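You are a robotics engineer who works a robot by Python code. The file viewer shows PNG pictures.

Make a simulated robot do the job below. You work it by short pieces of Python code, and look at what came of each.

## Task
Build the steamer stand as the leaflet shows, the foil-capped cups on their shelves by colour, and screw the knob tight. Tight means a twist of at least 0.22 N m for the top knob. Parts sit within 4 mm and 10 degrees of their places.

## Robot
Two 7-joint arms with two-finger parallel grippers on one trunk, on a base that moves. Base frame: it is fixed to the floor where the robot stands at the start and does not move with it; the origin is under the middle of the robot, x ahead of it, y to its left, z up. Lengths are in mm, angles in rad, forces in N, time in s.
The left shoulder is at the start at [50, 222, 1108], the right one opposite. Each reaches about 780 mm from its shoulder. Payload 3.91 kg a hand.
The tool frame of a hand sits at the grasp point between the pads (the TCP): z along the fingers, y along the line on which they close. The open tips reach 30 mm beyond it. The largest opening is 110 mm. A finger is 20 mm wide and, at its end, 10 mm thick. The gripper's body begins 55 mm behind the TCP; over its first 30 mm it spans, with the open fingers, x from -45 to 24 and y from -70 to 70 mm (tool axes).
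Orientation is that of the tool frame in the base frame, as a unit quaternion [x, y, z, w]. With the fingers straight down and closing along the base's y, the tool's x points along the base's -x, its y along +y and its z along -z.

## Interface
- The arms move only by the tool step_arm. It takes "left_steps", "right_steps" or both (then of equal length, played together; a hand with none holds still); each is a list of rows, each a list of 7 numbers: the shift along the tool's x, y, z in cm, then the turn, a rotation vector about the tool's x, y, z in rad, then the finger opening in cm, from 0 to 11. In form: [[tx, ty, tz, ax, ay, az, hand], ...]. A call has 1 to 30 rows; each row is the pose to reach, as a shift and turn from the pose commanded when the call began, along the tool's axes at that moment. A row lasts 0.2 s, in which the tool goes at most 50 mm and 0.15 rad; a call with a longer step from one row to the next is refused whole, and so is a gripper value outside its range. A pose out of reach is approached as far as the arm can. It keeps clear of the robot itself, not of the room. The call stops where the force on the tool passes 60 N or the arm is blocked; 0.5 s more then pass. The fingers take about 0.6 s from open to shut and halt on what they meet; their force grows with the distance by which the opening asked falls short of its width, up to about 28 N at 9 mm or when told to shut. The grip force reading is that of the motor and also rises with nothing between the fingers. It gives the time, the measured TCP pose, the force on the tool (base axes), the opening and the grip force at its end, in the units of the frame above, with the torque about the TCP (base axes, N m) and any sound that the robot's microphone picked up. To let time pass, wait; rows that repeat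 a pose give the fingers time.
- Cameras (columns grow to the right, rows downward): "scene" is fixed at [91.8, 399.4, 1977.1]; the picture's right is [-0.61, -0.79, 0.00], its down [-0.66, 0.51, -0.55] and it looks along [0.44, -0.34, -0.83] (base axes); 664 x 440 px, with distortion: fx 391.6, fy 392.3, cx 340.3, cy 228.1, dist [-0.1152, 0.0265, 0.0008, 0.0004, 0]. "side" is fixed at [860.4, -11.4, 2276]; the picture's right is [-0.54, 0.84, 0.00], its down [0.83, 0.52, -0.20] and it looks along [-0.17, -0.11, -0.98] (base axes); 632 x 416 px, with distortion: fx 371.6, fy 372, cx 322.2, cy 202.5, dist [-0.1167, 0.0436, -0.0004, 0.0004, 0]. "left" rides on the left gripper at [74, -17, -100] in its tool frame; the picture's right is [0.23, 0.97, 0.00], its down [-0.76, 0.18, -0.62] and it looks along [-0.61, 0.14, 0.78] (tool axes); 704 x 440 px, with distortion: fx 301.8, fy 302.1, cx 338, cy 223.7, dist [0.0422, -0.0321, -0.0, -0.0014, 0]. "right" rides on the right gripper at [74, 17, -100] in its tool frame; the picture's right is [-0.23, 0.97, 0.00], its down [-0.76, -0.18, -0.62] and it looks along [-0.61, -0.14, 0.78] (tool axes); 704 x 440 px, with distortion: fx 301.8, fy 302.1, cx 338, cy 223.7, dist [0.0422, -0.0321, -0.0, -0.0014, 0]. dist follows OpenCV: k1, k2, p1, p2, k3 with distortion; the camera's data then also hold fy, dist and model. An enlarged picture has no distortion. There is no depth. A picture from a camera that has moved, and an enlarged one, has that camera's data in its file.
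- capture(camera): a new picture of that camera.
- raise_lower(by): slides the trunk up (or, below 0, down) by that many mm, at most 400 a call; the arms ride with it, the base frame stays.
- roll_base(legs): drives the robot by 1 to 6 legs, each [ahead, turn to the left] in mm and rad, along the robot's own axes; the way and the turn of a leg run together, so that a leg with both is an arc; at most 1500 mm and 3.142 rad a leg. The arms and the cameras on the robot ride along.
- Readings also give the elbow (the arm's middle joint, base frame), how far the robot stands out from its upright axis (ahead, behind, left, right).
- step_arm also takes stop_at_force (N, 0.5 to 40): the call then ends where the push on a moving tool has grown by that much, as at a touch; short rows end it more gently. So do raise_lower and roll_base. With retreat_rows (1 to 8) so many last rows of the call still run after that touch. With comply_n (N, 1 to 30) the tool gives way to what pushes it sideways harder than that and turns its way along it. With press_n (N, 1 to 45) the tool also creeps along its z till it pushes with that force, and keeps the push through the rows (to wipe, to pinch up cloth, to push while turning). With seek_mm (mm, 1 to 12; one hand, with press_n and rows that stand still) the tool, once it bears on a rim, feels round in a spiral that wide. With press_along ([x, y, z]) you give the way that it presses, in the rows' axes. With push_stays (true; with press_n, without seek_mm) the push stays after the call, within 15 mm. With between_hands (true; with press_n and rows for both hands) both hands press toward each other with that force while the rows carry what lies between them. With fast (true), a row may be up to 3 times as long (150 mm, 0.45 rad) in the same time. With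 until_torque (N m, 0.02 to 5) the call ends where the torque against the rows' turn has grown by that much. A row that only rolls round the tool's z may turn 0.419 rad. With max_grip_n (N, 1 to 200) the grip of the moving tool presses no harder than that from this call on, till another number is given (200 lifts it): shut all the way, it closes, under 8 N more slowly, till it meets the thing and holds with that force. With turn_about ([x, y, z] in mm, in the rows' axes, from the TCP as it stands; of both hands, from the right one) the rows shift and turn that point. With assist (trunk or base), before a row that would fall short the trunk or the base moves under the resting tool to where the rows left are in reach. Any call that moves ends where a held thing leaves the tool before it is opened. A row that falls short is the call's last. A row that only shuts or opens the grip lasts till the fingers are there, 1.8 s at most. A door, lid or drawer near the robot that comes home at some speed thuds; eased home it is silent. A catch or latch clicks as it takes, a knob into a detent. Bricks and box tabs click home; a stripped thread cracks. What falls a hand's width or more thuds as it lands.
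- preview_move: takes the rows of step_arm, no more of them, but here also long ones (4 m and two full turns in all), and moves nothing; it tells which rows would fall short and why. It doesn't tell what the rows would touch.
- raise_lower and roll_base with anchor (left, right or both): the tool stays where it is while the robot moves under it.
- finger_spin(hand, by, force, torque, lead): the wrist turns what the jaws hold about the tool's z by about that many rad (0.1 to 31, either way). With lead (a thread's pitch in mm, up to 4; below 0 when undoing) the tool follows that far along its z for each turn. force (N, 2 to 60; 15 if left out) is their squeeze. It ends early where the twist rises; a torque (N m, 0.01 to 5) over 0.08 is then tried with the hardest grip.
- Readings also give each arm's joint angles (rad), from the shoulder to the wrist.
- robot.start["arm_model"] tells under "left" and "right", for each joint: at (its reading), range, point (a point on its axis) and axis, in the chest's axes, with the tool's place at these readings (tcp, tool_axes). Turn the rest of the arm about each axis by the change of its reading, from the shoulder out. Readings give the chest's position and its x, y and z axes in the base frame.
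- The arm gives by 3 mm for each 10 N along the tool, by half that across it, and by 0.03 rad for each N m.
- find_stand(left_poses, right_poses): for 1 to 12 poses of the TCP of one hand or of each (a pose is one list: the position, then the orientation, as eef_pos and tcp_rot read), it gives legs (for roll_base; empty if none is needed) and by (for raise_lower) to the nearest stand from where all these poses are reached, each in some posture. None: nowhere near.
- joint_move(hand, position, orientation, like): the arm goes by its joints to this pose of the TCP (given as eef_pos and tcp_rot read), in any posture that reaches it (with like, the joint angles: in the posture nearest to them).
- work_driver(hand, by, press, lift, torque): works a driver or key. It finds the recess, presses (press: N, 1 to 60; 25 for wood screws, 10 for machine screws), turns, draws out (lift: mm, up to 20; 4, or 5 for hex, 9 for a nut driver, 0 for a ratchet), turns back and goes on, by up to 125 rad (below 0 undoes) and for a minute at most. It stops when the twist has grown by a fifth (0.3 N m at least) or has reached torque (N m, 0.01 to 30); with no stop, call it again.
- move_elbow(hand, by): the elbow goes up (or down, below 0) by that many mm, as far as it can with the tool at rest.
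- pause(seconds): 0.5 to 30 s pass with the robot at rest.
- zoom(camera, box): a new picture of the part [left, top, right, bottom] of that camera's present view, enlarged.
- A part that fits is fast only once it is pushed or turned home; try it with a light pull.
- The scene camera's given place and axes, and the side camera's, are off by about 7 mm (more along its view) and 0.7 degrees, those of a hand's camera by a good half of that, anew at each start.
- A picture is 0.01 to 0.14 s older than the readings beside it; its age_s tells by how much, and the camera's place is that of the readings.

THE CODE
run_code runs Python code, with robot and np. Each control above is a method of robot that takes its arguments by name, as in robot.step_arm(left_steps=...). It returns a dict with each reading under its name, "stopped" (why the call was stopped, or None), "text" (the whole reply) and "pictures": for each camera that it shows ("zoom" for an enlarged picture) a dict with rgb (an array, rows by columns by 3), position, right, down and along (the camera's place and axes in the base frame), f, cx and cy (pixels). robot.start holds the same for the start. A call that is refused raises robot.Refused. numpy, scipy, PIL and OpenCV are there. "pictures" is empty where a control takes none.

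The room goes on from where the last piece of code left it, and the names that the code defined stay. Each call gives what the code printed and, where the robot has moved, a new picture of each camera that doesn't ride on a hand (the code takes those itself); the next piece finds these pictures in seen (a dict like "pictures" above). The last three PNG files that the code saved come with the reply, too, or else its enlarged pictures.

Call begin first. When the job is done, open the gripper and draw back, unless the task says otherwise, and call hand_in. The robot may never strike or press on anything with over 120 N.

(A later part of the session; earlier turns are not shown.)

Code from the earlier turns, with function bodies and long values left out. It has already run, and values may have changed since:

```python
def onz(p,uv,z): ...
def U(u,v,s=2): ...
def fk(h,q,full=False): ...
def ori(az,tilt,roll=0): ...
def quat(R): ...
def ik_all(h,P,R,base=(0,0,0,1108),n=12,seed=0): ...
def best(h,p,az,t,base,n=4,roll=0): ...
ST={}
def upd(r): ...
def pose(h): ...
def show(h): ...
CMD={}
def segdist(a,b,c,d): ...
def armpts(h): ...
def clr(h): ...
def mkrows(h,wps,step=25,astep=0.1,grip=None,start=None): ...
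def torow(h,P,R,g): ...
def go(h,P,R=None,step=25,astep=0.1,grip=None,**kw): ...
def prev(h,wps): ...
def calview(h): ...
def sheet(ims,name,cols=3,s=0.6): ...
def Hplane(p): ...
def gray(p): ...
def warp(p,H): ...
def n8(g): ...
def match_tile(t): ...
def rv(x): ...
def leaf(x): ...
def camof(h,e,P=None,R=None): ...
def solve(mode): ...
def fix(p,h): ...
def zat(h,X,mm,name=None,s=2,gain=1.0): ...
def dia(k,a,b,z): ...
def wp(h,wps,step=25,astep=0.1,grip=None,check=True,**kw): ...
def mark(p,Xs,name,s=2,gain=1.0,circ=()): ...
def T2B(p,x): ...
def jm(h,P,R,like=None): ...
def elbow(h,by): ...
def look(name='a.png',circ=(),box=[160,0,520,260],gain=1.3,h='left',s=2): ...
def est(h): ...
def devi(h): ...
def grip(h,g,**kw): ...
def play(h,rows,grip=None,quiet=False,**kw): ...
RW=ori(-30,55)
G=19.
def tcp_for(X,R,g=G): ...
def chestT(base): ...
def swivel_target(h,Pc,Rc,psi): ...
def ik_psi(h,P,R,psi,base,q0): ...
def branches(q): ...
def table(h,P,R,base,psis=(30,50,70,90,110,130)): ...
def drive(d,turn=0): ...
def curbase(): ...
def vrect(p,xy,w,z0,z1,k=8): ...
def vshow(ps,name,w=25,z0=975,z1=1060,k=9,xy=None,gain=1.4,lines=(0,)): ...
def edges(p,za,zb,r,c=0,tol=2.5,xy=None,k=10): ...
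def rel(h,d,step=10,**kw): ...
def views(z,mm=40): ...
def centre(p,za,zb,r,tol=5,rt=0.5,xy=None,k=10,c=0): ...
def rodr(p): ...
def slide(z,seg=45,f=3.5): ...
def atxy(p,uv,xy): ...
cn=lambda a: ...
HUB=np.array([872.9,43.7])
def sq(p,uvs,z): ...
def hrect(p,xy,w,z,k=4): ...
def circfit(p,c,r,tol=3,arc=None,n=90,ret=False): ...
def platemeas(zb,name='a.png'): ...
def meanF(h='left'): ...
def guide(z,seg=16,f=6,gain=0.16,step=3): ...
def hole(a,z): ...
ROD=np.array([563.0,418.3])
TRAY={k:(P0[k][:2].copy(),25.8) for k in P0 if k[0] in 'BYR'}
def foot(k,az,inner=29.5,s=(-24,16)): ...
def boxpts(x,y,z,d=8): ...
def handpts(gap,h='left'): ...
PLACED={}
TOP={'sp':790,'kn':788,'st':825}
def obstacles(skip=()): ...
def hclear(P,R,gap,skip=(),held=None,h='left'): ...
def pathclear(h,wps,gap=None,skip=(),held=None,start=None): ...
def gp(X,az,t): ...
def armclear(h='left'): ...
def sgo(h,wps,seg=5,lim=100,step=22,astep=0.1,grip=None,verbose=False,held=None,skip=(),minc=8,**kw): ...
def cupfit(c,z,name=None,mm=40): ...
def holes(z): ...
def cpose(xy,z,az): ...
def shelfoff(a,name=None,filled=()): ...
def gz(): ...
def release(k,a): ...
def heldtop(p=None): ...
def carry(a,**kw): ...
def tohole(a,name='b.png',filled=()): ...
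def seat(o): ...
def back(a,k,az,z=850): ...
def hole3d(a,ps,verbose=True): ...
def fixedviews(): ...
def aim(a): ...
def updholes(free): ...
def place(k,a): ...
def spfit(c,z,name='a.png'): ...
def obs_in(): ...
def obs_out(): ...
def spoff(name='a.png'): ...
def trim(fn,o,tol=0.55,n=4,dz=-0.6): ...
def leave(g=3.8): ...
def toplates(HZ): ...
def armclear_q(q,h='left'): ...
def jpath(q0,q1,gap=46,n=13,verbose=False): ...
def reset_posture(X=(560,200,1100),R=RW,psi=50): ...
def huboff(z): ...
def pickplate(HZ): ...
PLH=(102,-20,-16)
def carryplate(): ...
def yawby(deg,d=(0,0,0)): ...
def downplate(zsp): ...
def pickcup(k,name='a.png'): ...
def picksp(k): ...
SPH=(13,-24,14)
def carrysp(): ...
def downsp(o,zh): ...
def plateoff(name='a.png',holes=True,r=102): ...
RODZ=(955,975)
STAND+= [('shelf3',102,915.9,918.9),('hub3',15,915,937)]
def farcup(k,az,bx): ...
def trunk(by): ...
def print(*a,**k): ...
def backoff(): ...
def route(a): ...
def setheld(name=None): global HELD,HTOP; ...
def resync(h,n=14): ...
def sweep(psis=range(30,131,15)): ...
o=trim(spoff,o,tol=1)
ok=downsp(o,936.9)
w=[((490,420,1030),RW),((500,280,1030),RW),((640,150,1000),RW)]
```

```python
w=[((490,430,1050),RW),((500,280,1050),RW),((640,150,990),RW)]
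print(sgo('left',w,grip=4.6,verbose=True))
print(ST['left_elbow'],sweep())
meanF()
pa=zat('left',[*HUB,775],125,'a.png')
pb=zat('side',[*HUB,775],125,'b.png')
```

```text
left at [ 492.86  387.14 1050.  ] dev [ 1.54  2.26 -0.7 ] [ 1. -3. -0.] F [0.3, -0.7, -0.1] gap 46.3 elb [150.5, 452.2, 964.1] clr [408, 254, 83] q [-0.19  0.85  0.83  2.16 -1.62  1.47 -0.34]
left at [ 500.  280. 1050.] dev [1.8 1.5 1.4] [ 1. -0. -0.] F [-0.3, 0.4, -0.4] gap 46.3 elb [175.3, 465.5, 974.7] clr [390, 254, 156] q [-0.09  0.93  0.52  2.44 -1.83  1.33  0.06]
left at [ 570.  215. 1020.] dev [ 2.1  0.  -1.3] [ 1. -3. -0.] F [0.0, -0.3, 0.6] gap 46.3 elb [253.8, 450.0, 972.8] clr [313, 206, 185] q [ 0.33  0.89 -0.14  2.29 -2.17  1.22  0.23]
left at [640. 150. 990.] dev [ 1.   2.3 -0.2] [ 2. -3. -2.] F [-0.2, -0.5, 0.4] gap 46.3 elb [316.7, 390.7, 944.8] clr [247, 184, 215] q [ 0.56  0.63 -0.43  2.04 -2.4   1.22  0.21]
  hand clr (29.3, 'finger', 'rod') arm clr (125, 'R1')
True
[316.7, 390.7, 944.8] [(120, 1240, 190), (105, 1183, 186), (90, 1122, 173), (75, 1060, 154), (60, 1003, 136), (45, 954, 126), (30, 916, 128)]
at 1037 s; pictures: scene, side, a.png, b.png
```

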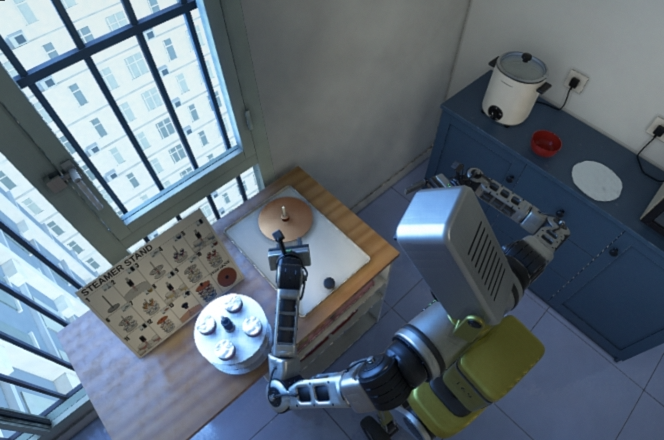

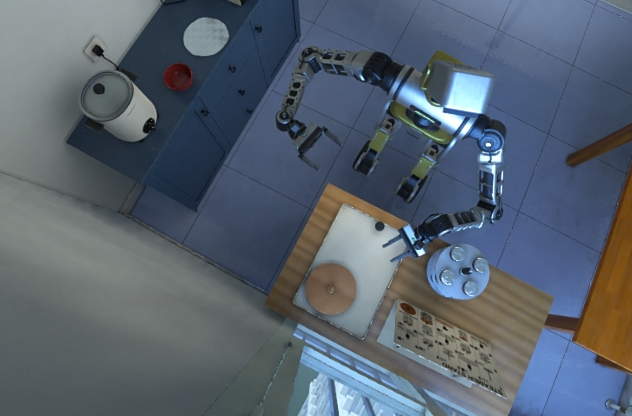

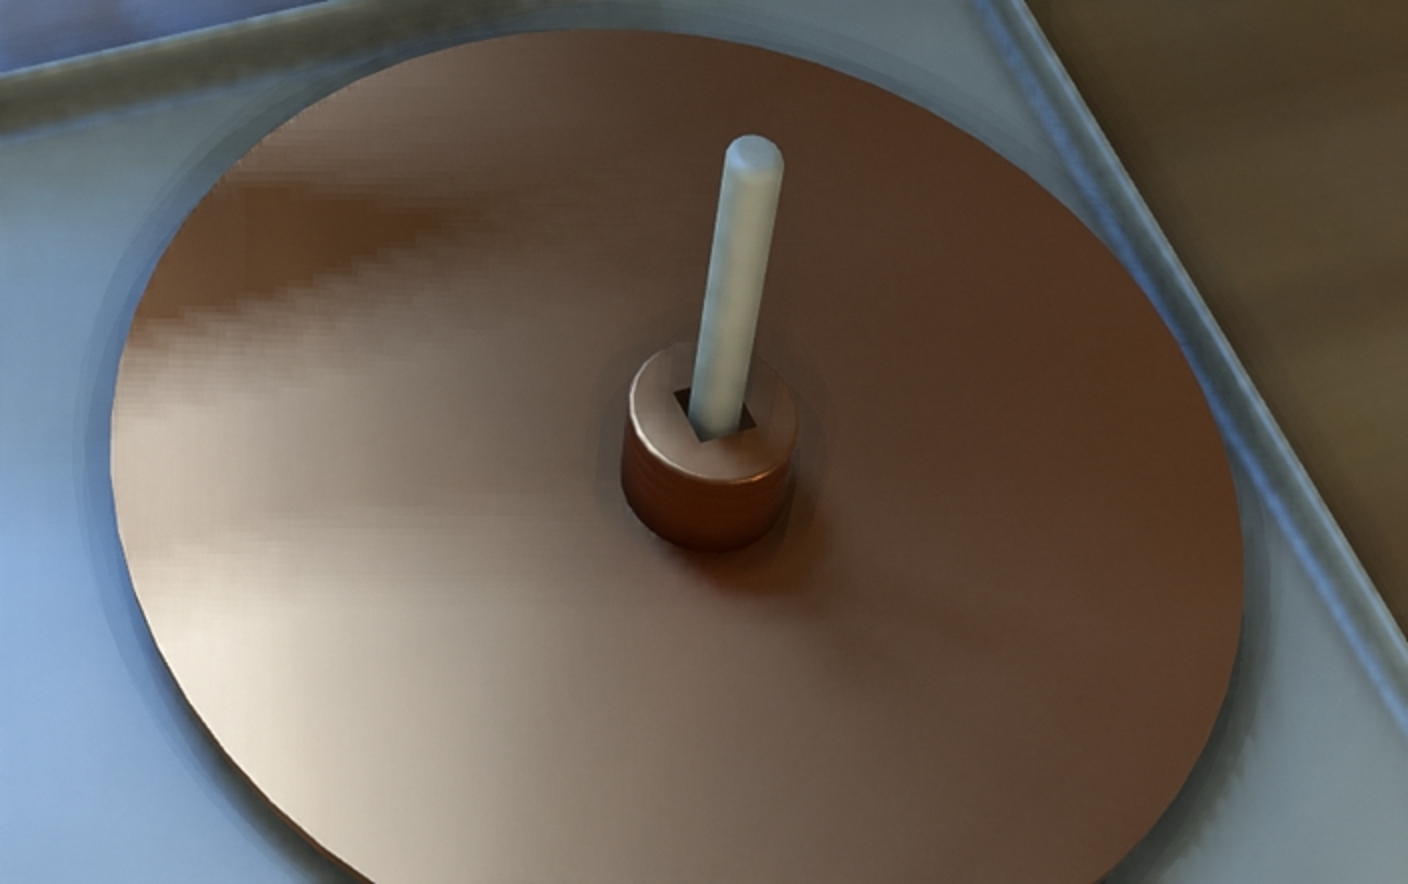

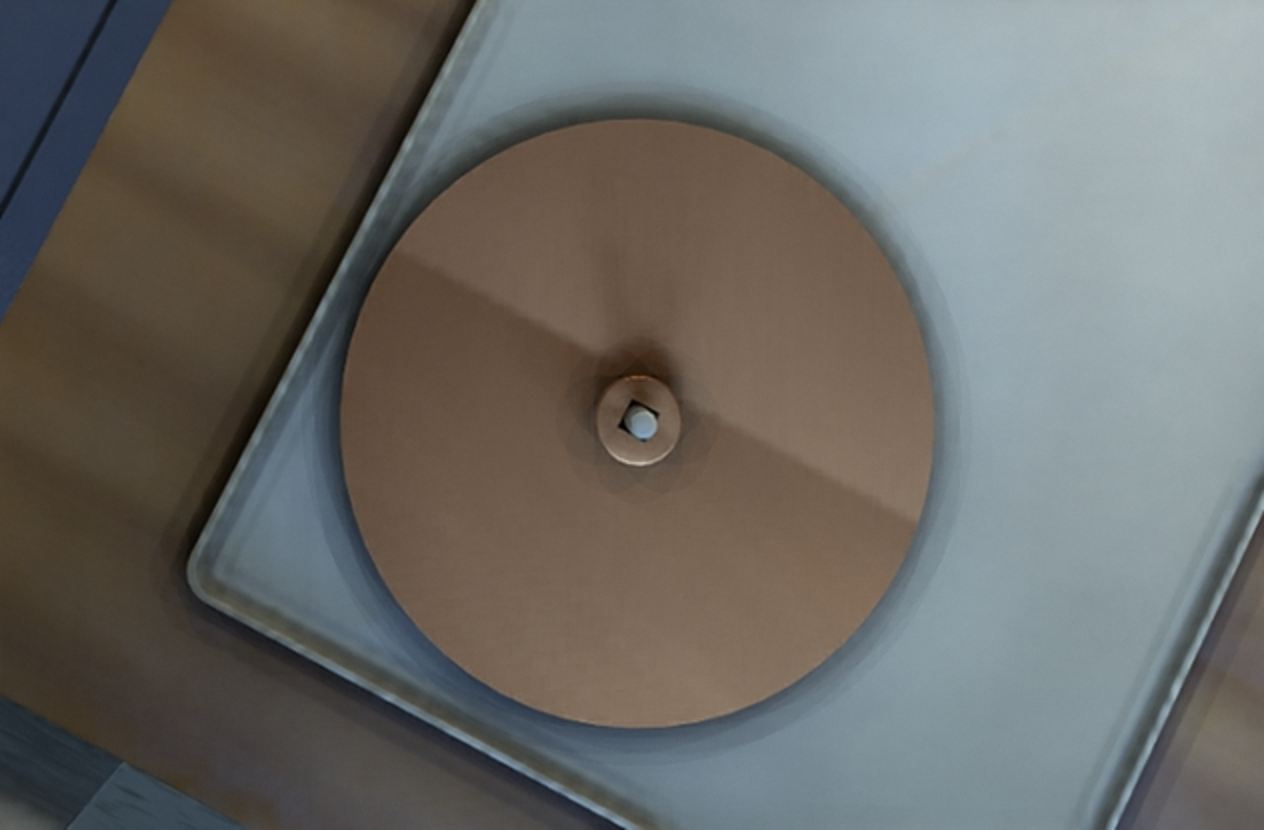

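```python
for z in (761,765,769):
    print(z,circfit(pa,[*HUB,z],102,tol=6),circfit(pb,[*HUB,z],102,tol=6))
for z in (779,782.7,786):
    print(z,circfit(pa,[*HUB,z],14.6,tol=4),circfit(pb,[*HUB,z],14.6,tol=4))
Q=[onz(pa,U(*uv),782.7) for uv in [(674,393),(701,442),(756,427)]]
print(Q, np.degrees(np.arctan2(*(Q[0]-Q[1])[1::-1])), np.degrees(np.arctan2(*(Q[1]-Q[2])[1::-1])), np.linalg.norm(Q[0]-Q[1]),np.linalg.norm(Q[2]-Q[1]))
```

```text
761 (array([875.85,  42.02]), np.float64(102.81), 52) (array([872.87,  43.89]), np.float64(102.26), 90)
765 (array([872.33,  43.81]), np.float64(102.02), 65) (array([872.84,  43.73]), np.float64(102.0), 90)
769 (array([868.81,  44.71]), np.float64(101.5), 37) (array([872.82,  43.6 ]), np.float64(101.74), 90)
779 (array([875.12,  42.26]), np.float64(14.79), 80) (array([872.86,  43.92]), np.float64(14.71), 90)
782.7 (array([872.22,  43.84]), np.float64(14.77), 77) (array([872.78,  43.84]), np.float64(14.7), 90)
786 (array([869.54,  45.27]), np.float64(14.38), 77) (array([872.79,  43.71]), np.float64(14.67), 90)
[array([877.31,  49.37, 782.7 ]), array([866.79,  48.41, 782.7 ]), array([867.51,  37.9 , 782.7 ])] 5.2026081776593 93.90953029375054 10.560462586861151 10.532574059295618
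at 1037 s; pictures: none, as the robot has not moved
```

```python
HZ=782.5
print(sgo('left',[((790,60,930),RW)]))
drive(174-ST['chest position'][0]); print(armclear(), ST['left_elbow'], ST['chest position'], CMD['left'][0])
w=[(tcp_for((*HUB,860),RW),RW),(tcp_for((*HUB,HZ),RW),RW)]
print(prev('left',w)); print(pathclear('left',w,46,skip=('peg','lidhub')),pathclear('left',w,46,skip=('stack','lidhub')))
```

```text
left at [790.  60. 930.] dev [ 2.2  2.2 -0.2] [-0. -3. -3.] F [0.3, 0.2, 0.3] gap 46.3 elb [406.5, 270.4, 975.9] clr [215, 204, 296] q [ 0.89  0.21 -0.64  1.2  -2.5   0.9  -0.01]
  hand clr (88.9, 'finger', 'peg') arm clr (104, 'R1')
True
drive None [171.8, -0.4, -0.011] yaw 0.0021 dev [2.83 2.33 0.27] [-3.77 -3.73  2.  ]
(91, 'R1') [466.6, 268.2, 974.0] [173.6, -0.5, 1145.1] [847.36  61.07 930.  ]
every row is in reach
((2.0, 'finger', 'stack'), array([859.,  51., 793.])) ((18.0, 'finger', 'table'), array([859.,  51., 793.]))
at 1041 s; pictures: scene, side
```

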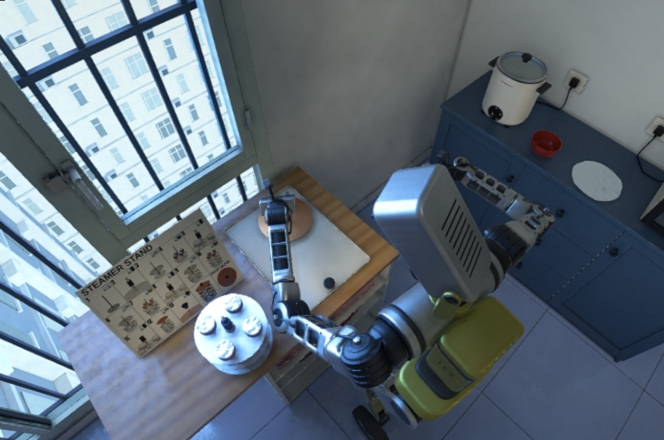

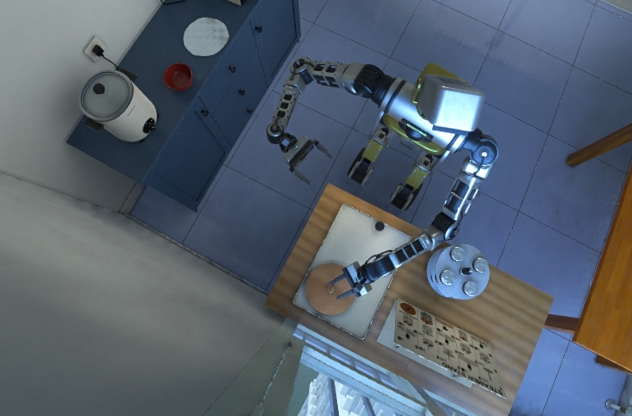

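```python
print(sweep(range(15,131,10)))
q=np.array(ST['left_joint angles'])
for zz in (860,HZ):
    out=[]; q=np.array(ST['left_joint angles'])
    for psi in range(15,131,10):
        o_=ik_psi('left',tcp_for((*HUB,zz),RW),RW,psi,curbase(),q)
        if o_ is not None: q=o_[0]; out.append((psi,int(o_[1][2]),armclear_q(q)[0],q.round(2).tolist()))
    print(zz,*out,sep='\n')
```

```text
[(125, 1174, 195), (115, 1152, 181), (105, 1128, 160), (95, 1103, 141), (85, 1078, 127), (75, 1052, 109), (65, 1028, 90), (55, 1006, 79), (45, 987, 80), (35, 970, 92), (25, 958, 108), (15, 949, 126)]
860
(15, 948, 133, [0.79, 0.0, -0.35, 1.0, -2.65, 0.81, -0.29])
(25, 955, 118, [0.82, 0.08, -0.51, 1.0, -2.57, 0.77, -0.19])
(35, 965, 105, [0.87, 0.14, -0.67, 1.0, -2.49, 0.72, -0.09])
(45, 978, 95, [0.92, 0.2, -0.83, 1.0, -2.42, 0.67, 0.02])
(55, 994, 88, [0.99, 0.25, -1.0, 1.0, -2.35, 0.61, 0.12])
(65, 1011, 90, [1.07, 0.29, -1.18, 1.0, -2.28, 0.55, 0.22])
(75, 1030, 100, [1.15, 0.32, -1.35, 1.0, -2.22, 0.48, 0.33])
(85, 1050, 114, [1.23, 0.33, -1.54, 1.0, -2.18, 0.41, 0.45])
(95, 1070, 132, [1.32, 0.32, -1.72, 1.0, -2.14, 0.34, 0.58])
(105, 1090, 150, [1.41, 0.3, -1.9, 1.0, -2.14, 0.27, 0.73])
(115, 1110, 156, [1.48, 0.27, -2.07, 1.0, -2.18, 0.2, 0.93])
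(125, 1127, 156, [1.55, 0.22, -2.24, 1.0, -2.35, 0.13, 1.26])
782.5
(15, 948, 137, [0.79, -0.03, -0.37, 0.72, -2.52, 0.57, -0.47])
(25, 952, 127, [0.81, 0.02, -0.53, 0.72, -2.44, 0.53, -0.38])
(35, 959, 118, [0.85, 0.07, -0.7, 0.72, -2.36, 0.49, -0.28])
(45, 967, 111, [0.89, 0.12, -0.86, 0.72, -2.28, 0.44, -0.19])
(55, 977, 106, [0.94, 0.15, -1.04, 0.72, -2.2, 0.39, -0.09])
(65, 989, 105, [0.99, 0.18, -1.21, 0.72, -2.13, 0.34, 0.0])
(75, 1001, 106, [1.05, 0.19, -1.38, 0.72, -2.07, 0.29, 0.11])
(85, 1014, 111, [1.11, 0.2, -1.56, 0.72, -2.01, 0.23, 0.22])
(95, 1028, 119, [1.18, 0.19, -1.73, 0.72, -1.97, 0.17, 0.34])
(105, 1041, 129, [1.24, 0.18, -1.91, 0.72, -1.97, 0.12, 0.51])
(115, 1053, 138, [1.29, 0.15, -2.08, 0.72, -2.14, 0.06, 0.84])
(125, 1065, 147, [1.34, 0.12, -2.25, 0.72, 2.93, 0.03, 2.22])
at 1041 s; pictures: none, as the robot has not moved
```

```python
elbow('left',-14); print(armclear(),ST['left_elbow'])
ok=sgo('left',[(tcp_for((*HUB,860),RW),RW)],step=12,skip=('stack',),lim=80); meanF(); print(ok)
o=huboff(HZ)
```

```text
elbow None [459.8, 256.0, 966.0] [193, 191, 317] [ 0.85  0.15 -0.53  1.2  -2.56  0.94 -0.08] [ 1.94  2.13 -0.8 ]
(102, 'shelf3') [459.8, 256.0, 966.0]
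left at [859.42  51.48 870.9 ] dev [2.48 3.32 0.7 ] [-0. -2.  1.] F [0.0, -0.2, -0.7] gap 46.3 elb [460.6, 236.5, 958.4] clr [208, 205, 329] q [ 0.84  0.1  -0.56  0.99 -2.53  0.75 -0.16]
  hand clr (21.1, 'finger', 'peg') arm clr (109, 'shelf3')
True
hub (array([872.46,  44.13]), np.float64(14.6), 84) off [ -1.44  -2.43 -78.8 ]
at 1044 s; pictures: scene, side, a.png
```

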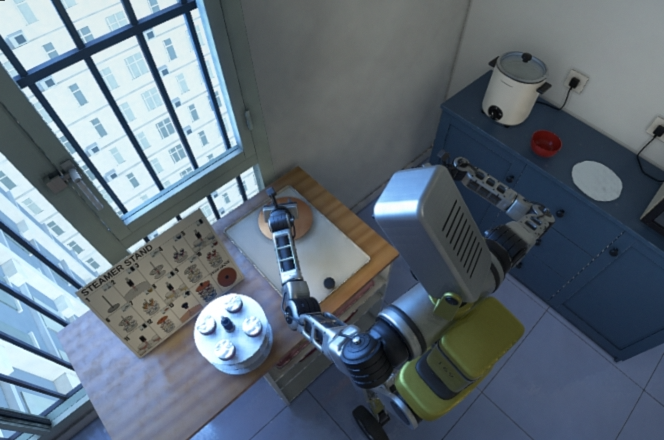

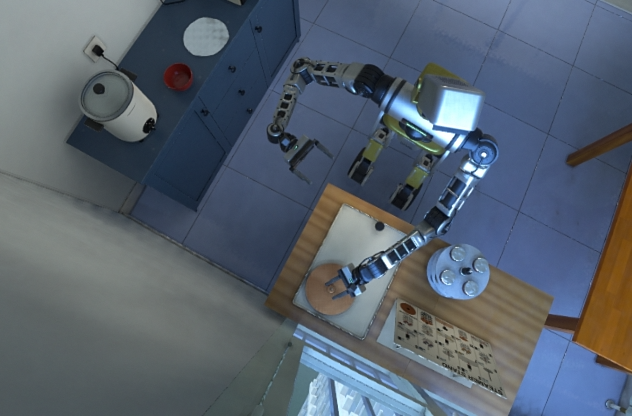

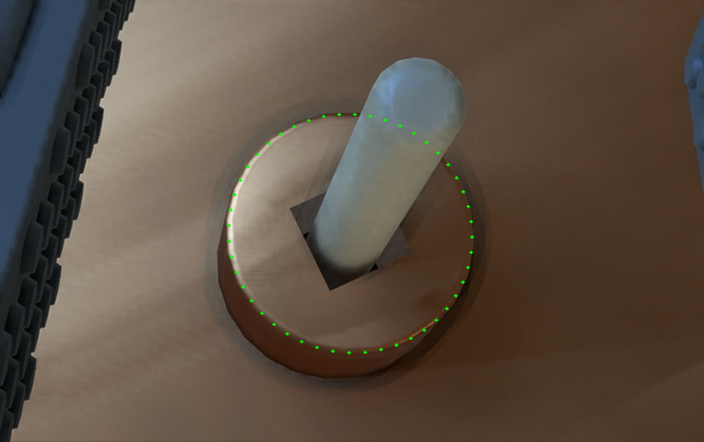

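```python
ok=pickplate(HZ); print(ok, CMD['left'][0], ST['left_finger_gap'], armclear())
P,R=est('left'); g=P+R[:,2]*G
pl=zat('left',g+[0,0,2],16,'b.png')
```

```text
hub (array([872.46,  44.11]), np.float64(14.62), 86) off [ -1.44  -2.45 -78.8 ]
touch in row 8 at [861.27  53.08 790.62] cmd [858.56  50.01 790.62] F [0.6, 0.4, 1.8] T [-0.06, 0.03, 0.0] ['stops so far: 1']
hub top by touch 782.5487541997114
hub (array([872.32,  43.73]), np.float64(14.54), 71) off [-2.07 -0.91  1.47]
hub (array([872.89,  43.86]), np.float64(14.6), 75) off [-0.4  -0.73  0.82]
hub (array([872.49,  44.29]), np.float64(14.53), 72) off [-0.13  0.02  1.26]
gap 29.1 gf 28.0 F [0.9, 0.0, 0.2] T [0.01, 0.01, 0.02]
[-0.16  0.17 -0.17]
[856.83  48.86 806.42] [-0.14 -0.28 -2.49]
[856.83  48.86 820.42] [-0.18 -0.56 -2.33]
[856.83  48.86 834.42] [-0.12  0.01 -3.  ]
[856.83  48.86 848.42] [ 0.46 -0.17 -2.9 ]
[856.83  48.86 862.42] [ 0.04  0.23 -2.7 ]
[856.83  48.86 876.42] [-0.37  0.17 -3.07]
[856.83  48.86 890.42] [-0.07  0.06 -3.1 ]
True [856.83  48.86 890.42] 29.1 (111, 'shelf3')
at 1066 s; pictures: scene, side, a.png, b.png
```

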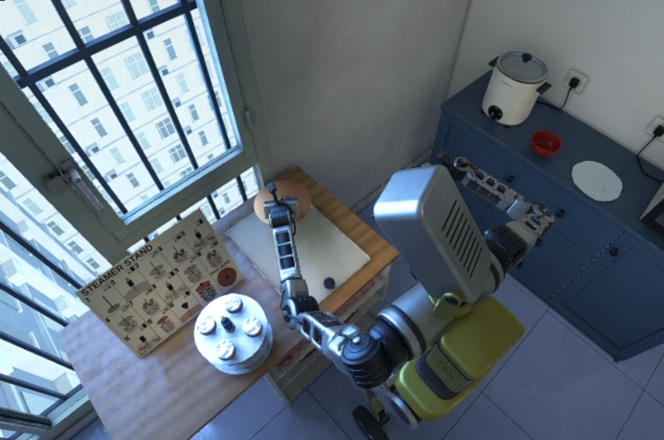

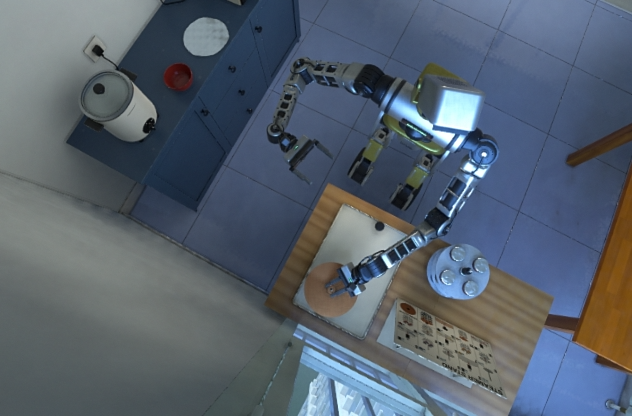

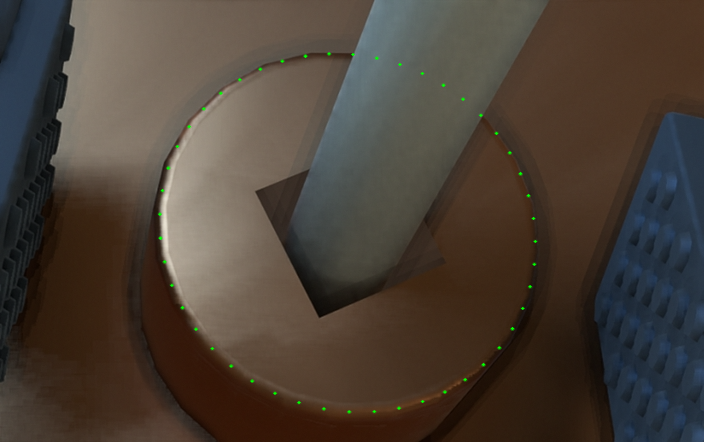

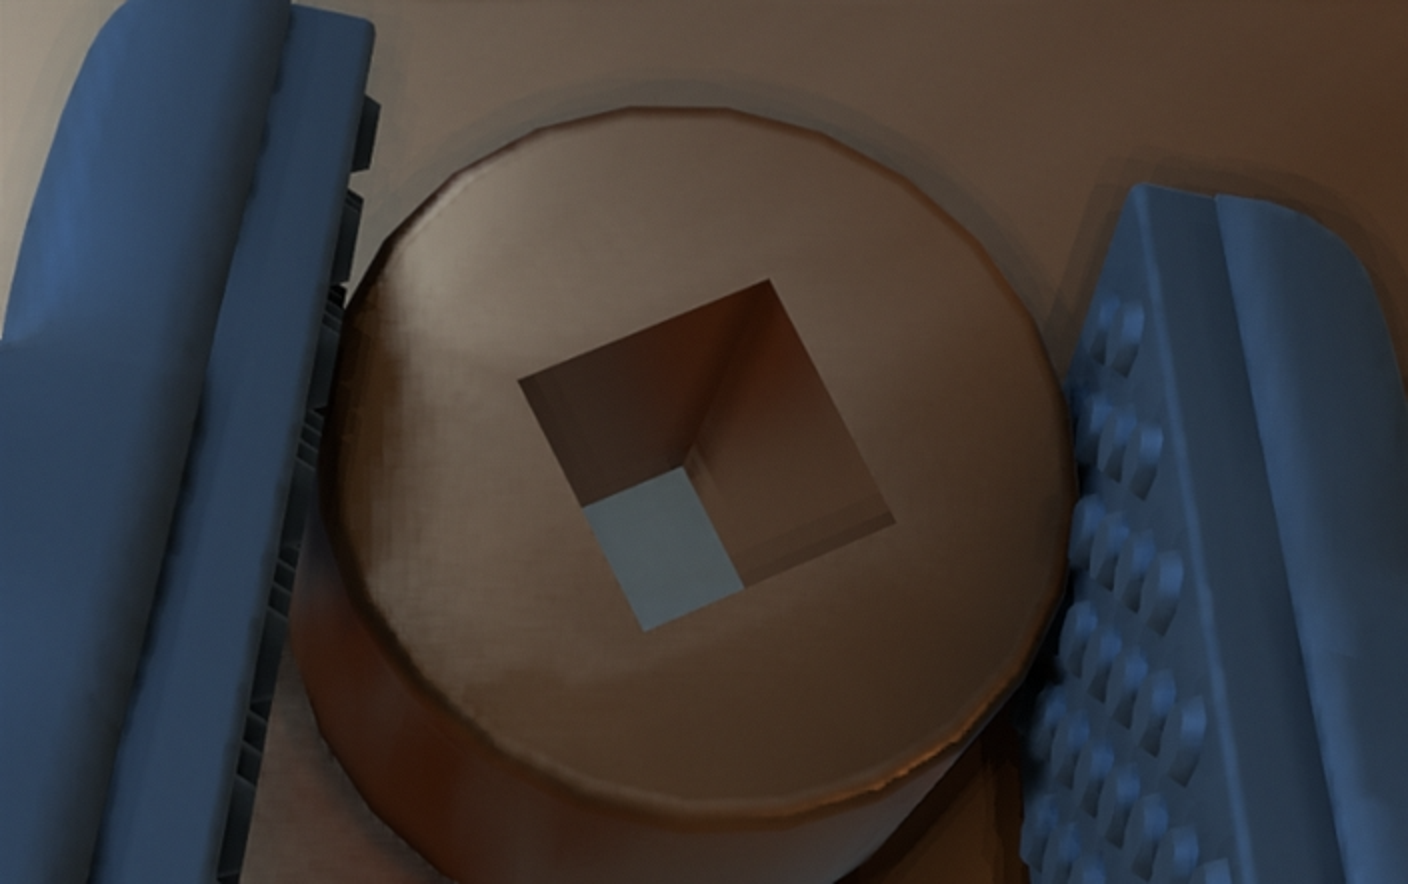

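```python
SQC=[(518,380),(769,279),(896,521),(645,631)]
print(sq(pl,SQC,g[2]+1.3),g)
ok=sgo('left',[((850,54,925),RW)],step=15,held=PLH,lim=80,skip=('stack','lidhub')); print(ok,ST['left_elbow'],armclear())
del TRAY['stack'],TRAY['lidhub']
if ok:
    if ST['left_elbow'][2]>965: elbow('left',-(ST['left_elbow'][2]-955))
    ok=sgo('left',[((800,60,950),RW)],step=18,held=PLH,lim=80); print(ok,ST['left_elbow'],armclear())
if ok:
    drive(116-ST['chest position'][0]); print(armclear(),meanF())
```

```text
(array([873.28,  41.59, 880.62]), np.float64(5.047420006104211), np.float64(10.974072837140966)) [873.28  41.62 879.32]
left at [850.  54. 925.] dev [ 3.   1.4 -2.5] [0. 0. 2.] F [-0.8, -0.3, -3.0] gap 29.1 elb [463.3, 252.8, 966.3] clr [194, 193, 325] q [ 0.87  0.15 -0.57  1.15 -2.55  0.9  -0.06]
  hand clr (38.3, 'finger', 'peg') arm clr (104, 'shelf3')
True [463.3, 252.8, 966.3] (104, 'shelf3')
elbow None [458.1, 233.7, 958.4] [210, 208, 326] [ 0.84  0.09 -0.46  1.15 -2.62  0.93 -0.14] [ 3.1  0.3 -4. ]
left at [800.  60. 950.] dev [ 2.6  2.3 -1.3] [ 1. -2.  4.] F [0.3, 0.3, -3.3] gap 29.1 elb [433.4, 254.6, 931.0] clr [209, 204, 301] q [ 0.71  0.15 -0.43  1.49 -2.67  1.12 -0.03]
  hand clr (68.4, 'held', 'peg') arm clr (106, 'shelf3')
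True [433.4, 254.6, 931.0] (106, 'shelf3')
drive None [115.7, 0.2, -0.012] yaw -0.0018 dev [ 1.96  2.26 -1.81] [-5.08 -4.87  2.31]
(137, 'shelf3') [-0.44 -0.28 -3.14]
at 1071 s; pictures: scene, side
```

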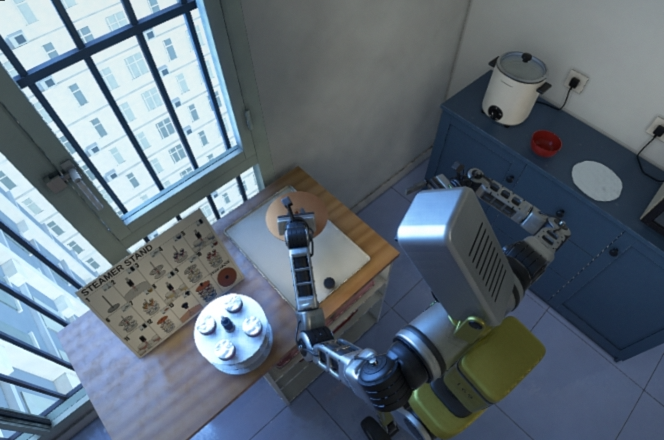

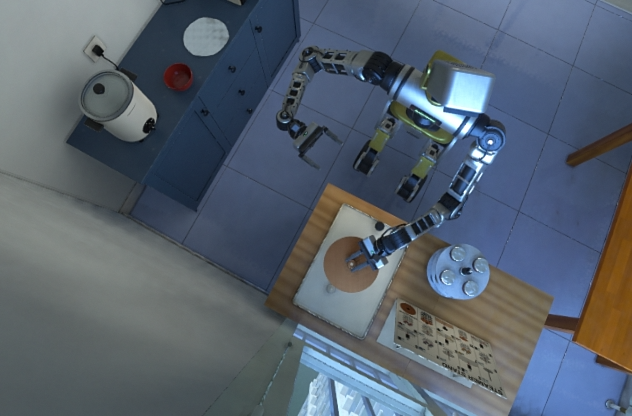

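```python
ok=sgo('left',[(tcp_for((630,190,1065),RW),RW),(tcp_for((*ROD,1065),RW),RW),(tcp_for((*ROD,1036),RW),RW)],step=20,seg=6,held=PLH,minc=5,lim=90)
print(ok)
if ok:
    obs_in(); meanF()
    print(RODZ); RODZ=(976,989)
    o=plateoff(holes=False)
    P,R=est('left'); g=P+R[:,2]*G
    pl=zat('left',g+[0,0,2],16,'b.png')
    zat('right',[*ROD,995],40,'c.png')
```

```text
left at [ 549.52  426.08 1046.9 ] dev [ 0.18  1.52 -0.9 ] [ 2. -0.  2.] F [0.1, -0.1, -1.8] gap 29.1 elb [227.3, 433.4, 943.0] clr [333, 219, 34] q [ 0.21  0.76  0.64  1.89 -1.8   1.65 -0.5 ]
  hand clr (15.6, 'finger', 'rod') arm clr (119, 'R1')
True
right at [500. 130. 975.] dev [-4.6 -1.5  4.1] [ 0. -4. -3.] F [-0.6, -0.2, -0.5] gap 110.1 elb [259.7, -262.3, 865.8] clr [746, 481, 299] q [ 0.28  0.18 -0.84  1.8  -1.17  0.35 -1.53]
(955, 975)
zb 1016.3 rod (1.0, 11.16) plate (1.65, 211.12) side [0.42 0.7 ] 76 left [0.01 1.99] 68 -> offset [0.57 1.14] res [-0.46  0.25  0.4  -0.6 ] yaw None
at 1083 s; pictures: scene, side, a.png, b.png, c.png
```

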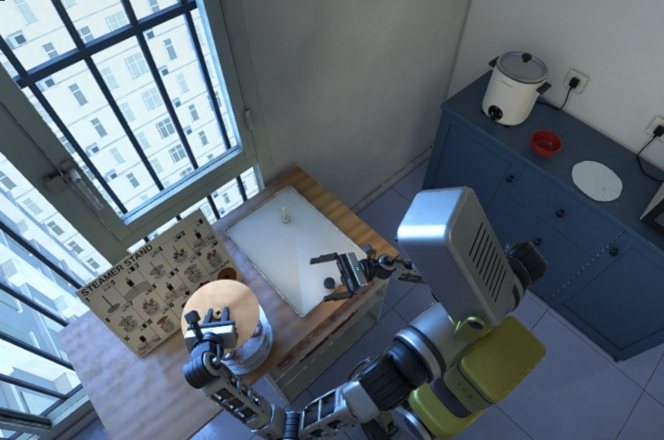

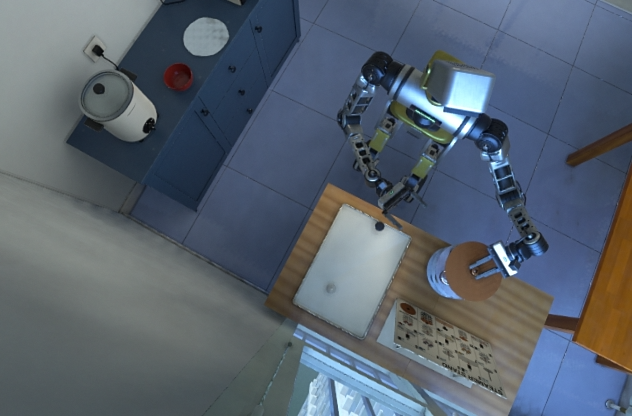

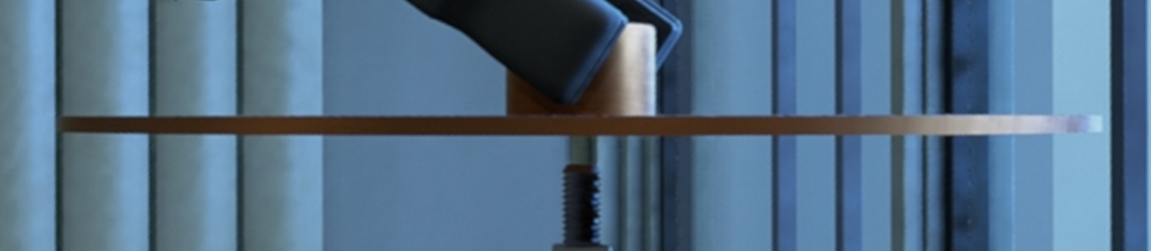

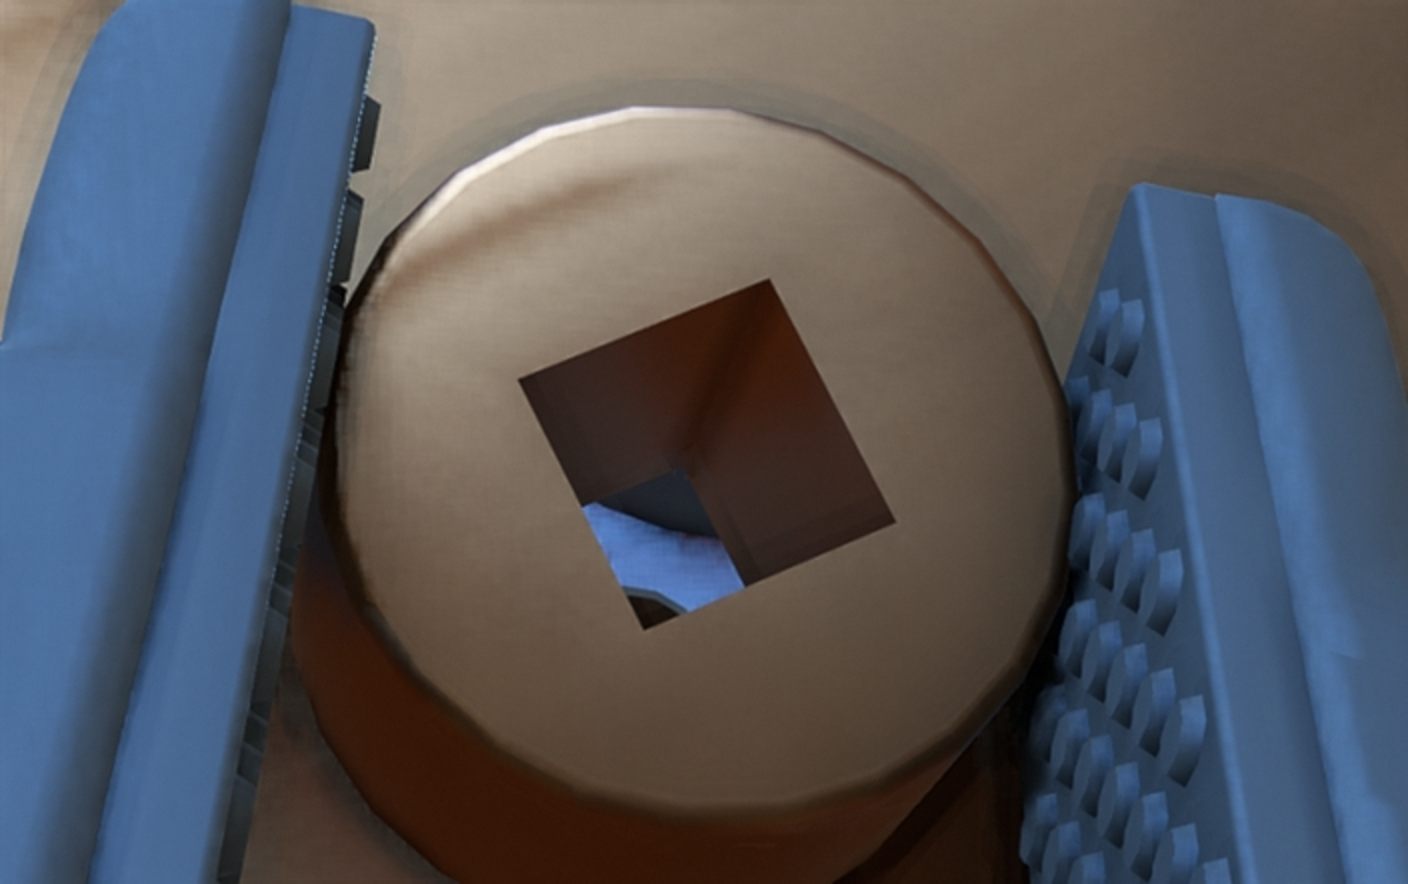

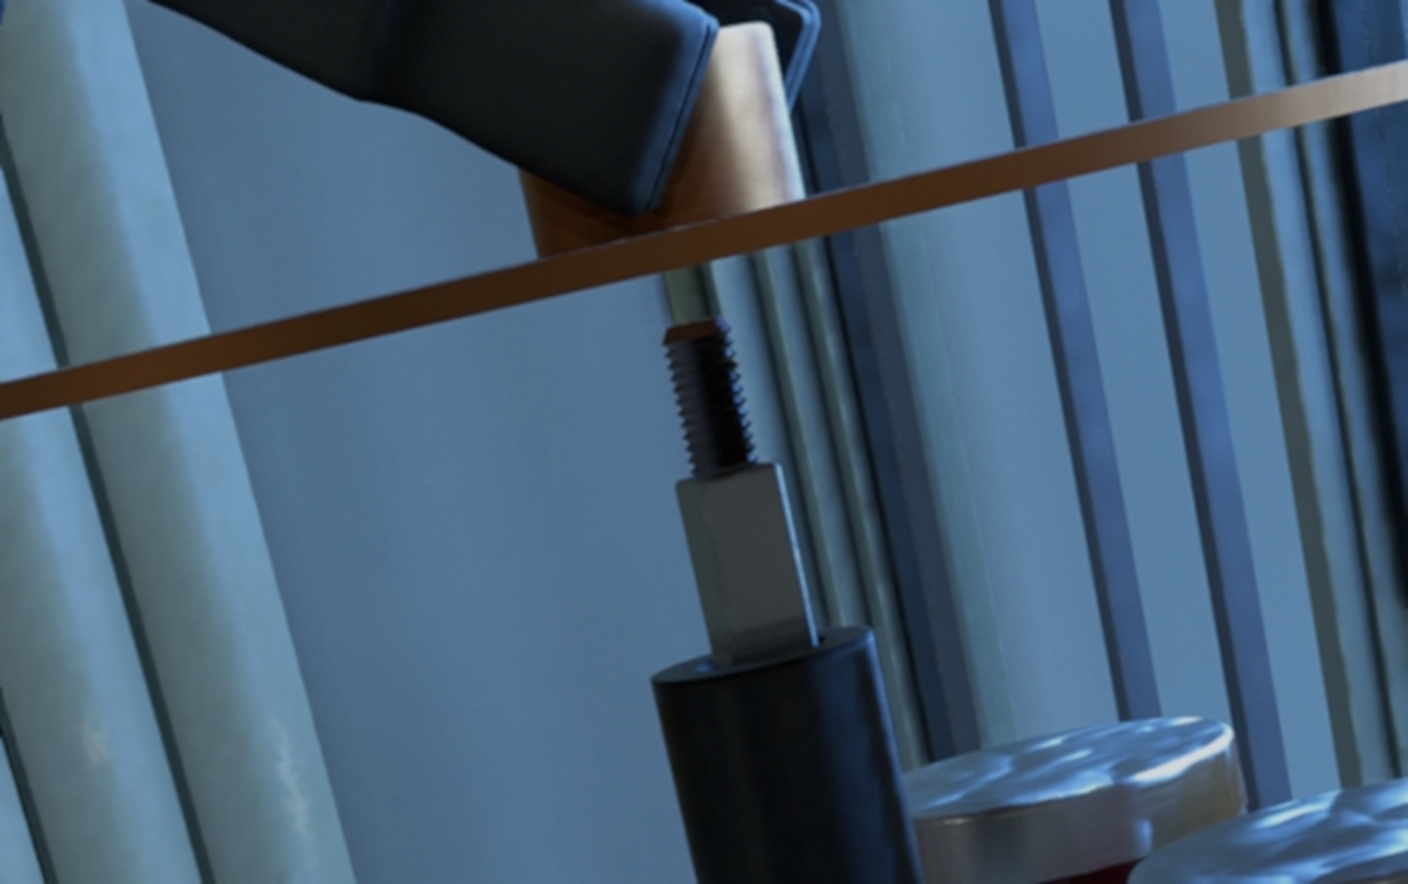

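```python
print(sq(pl,SQC,g[2]+1.3))
pf=lambda: plateoff(holes=False)
o=trim(pf,o,tol=0.7,n=3)
zb=est('left')[0][2]-29.9
ok=rel('left',(-o[0]*.5,-o[1]*.5,-(zb-997)),step=1.5,stop_at_force=3.5); print(ok)
o=pf()
zat('right',[*ROD,995],40,'c.png')
P,R=est('left'); g=P+R[:,2]*G
pl=zat('left',g+[0,0,2],16,'b.png')
```

```text
(array([ 563.34,  420.12, 1036.6 ]), np.float64(5.027173149207993), np.float64(10.974221460875654))
zb 1015.2 rod (1.0, 11.16) plate (1.64, 211.12) side [0.3  0.04] 76 left [-1.05  0.86] 67 -> offset [0.37 0.42] res [-0.53  0.05  1.   -0.31] yaw None
left at [ 548.96  425.14 1028.09] dev [-0.36  1.76 -2.79] [ 2. -0.  2.] F [1.1, -0.1, -3.2] gap 29.1 elb [222.4, 424.4, 933.9] clr [340, 208, 18] q [ 0.17  0.72  0.65  1.89 -1.82  1.62 -0.54]
True
zb 996.1 rod (1.0, 11.16) plate (1.73, 211.12) side [1.02 0.4 ] 79 left [-0.02  1.26] 66 -> offset [0.8  1.14] res [-0.25 -0.02  0.57 -0.08] yaw None
at 1088 s; pictures: scene, side, a.png, c.png, b.png
```

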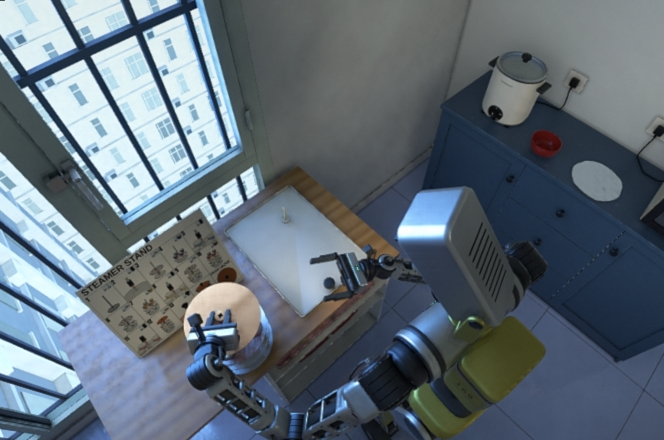

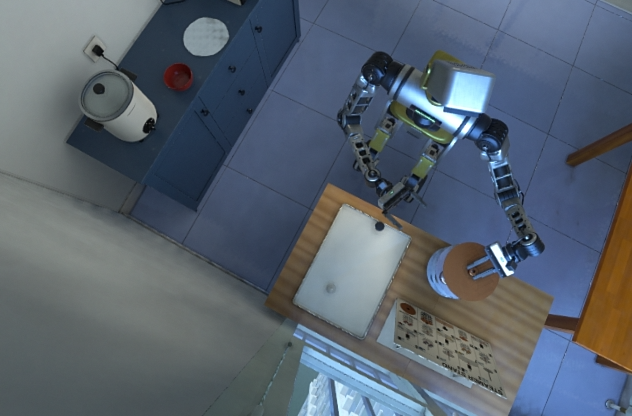

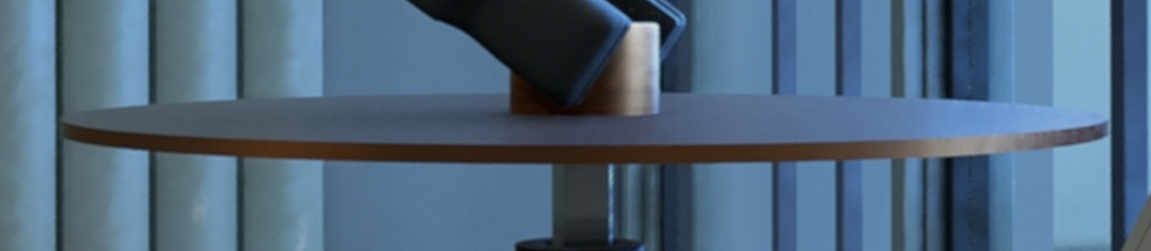

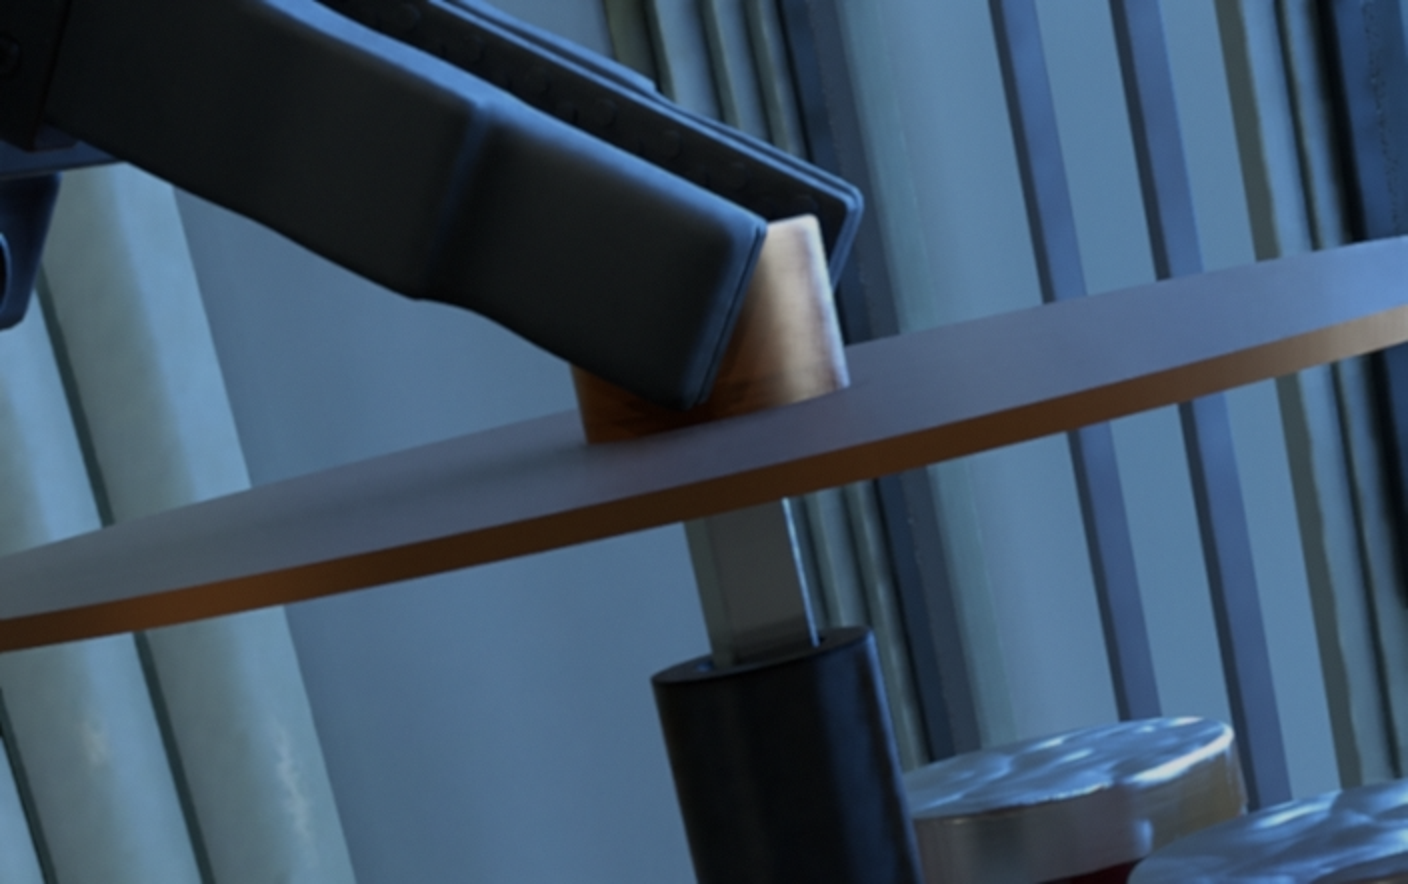

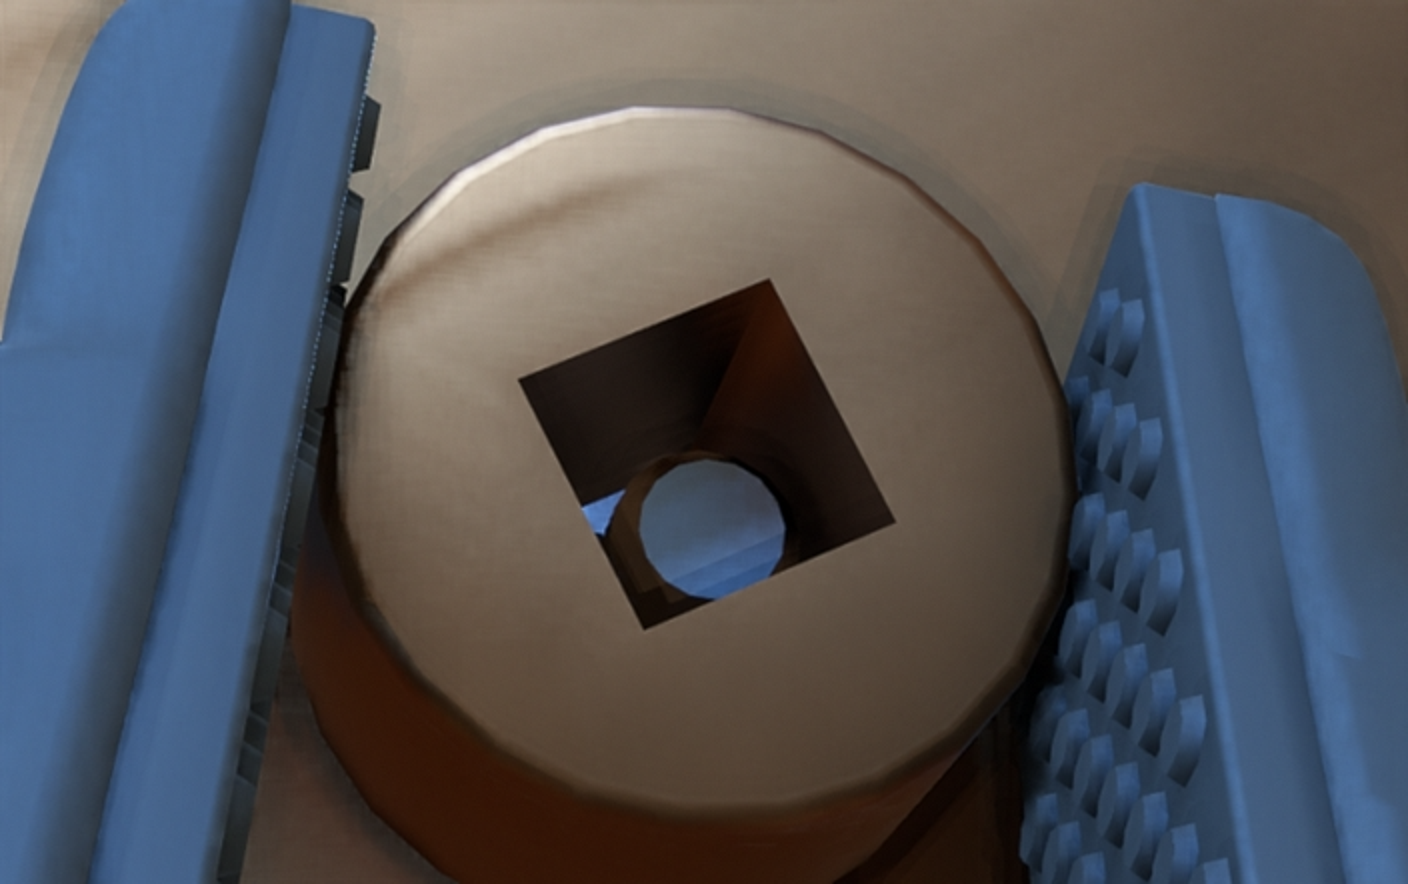

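```python
def studoff():
    P,R=est('left'); g=P+R[:,2]*G
    pl=zat('left',g+[0,0,2],16,'b.png'); s=circfit(pl,[*ROD,1008],3.0,tol=2.5); c=sq(pl,SQC,g[2]+1.3)[0]
    print('stud',s,'bore',c,'off',c[:2]-s[0]); return c[:2]-s[0]
studoff()
rel('left',(-o[0]*.6,-o[1]*.6,-0.3),quiet=True); o=pf(); studoff()
```

```text
stud (array([562.51, 417.96]), np.float64(2.98), 90) bore [ 563.19  419.39 1016.39] off [0.68 1.43]
zb 996.7 rod (1.05, 11.16) plate (1.46, 211.22) side [-0.05  0.21] 78 left [-1.23  1.96] 67 -> offset [0.05 0.78] res [-0.77  0.31  0.9  -0.83] yaw None
stud (array([562.5 , 418.61]), np.float64(3.02), 84) bore [ 561.94  420.08 1017.  ] off [-0.56  1.47]
at 1089 s; pictures: scene, side, a.png, b.png
```

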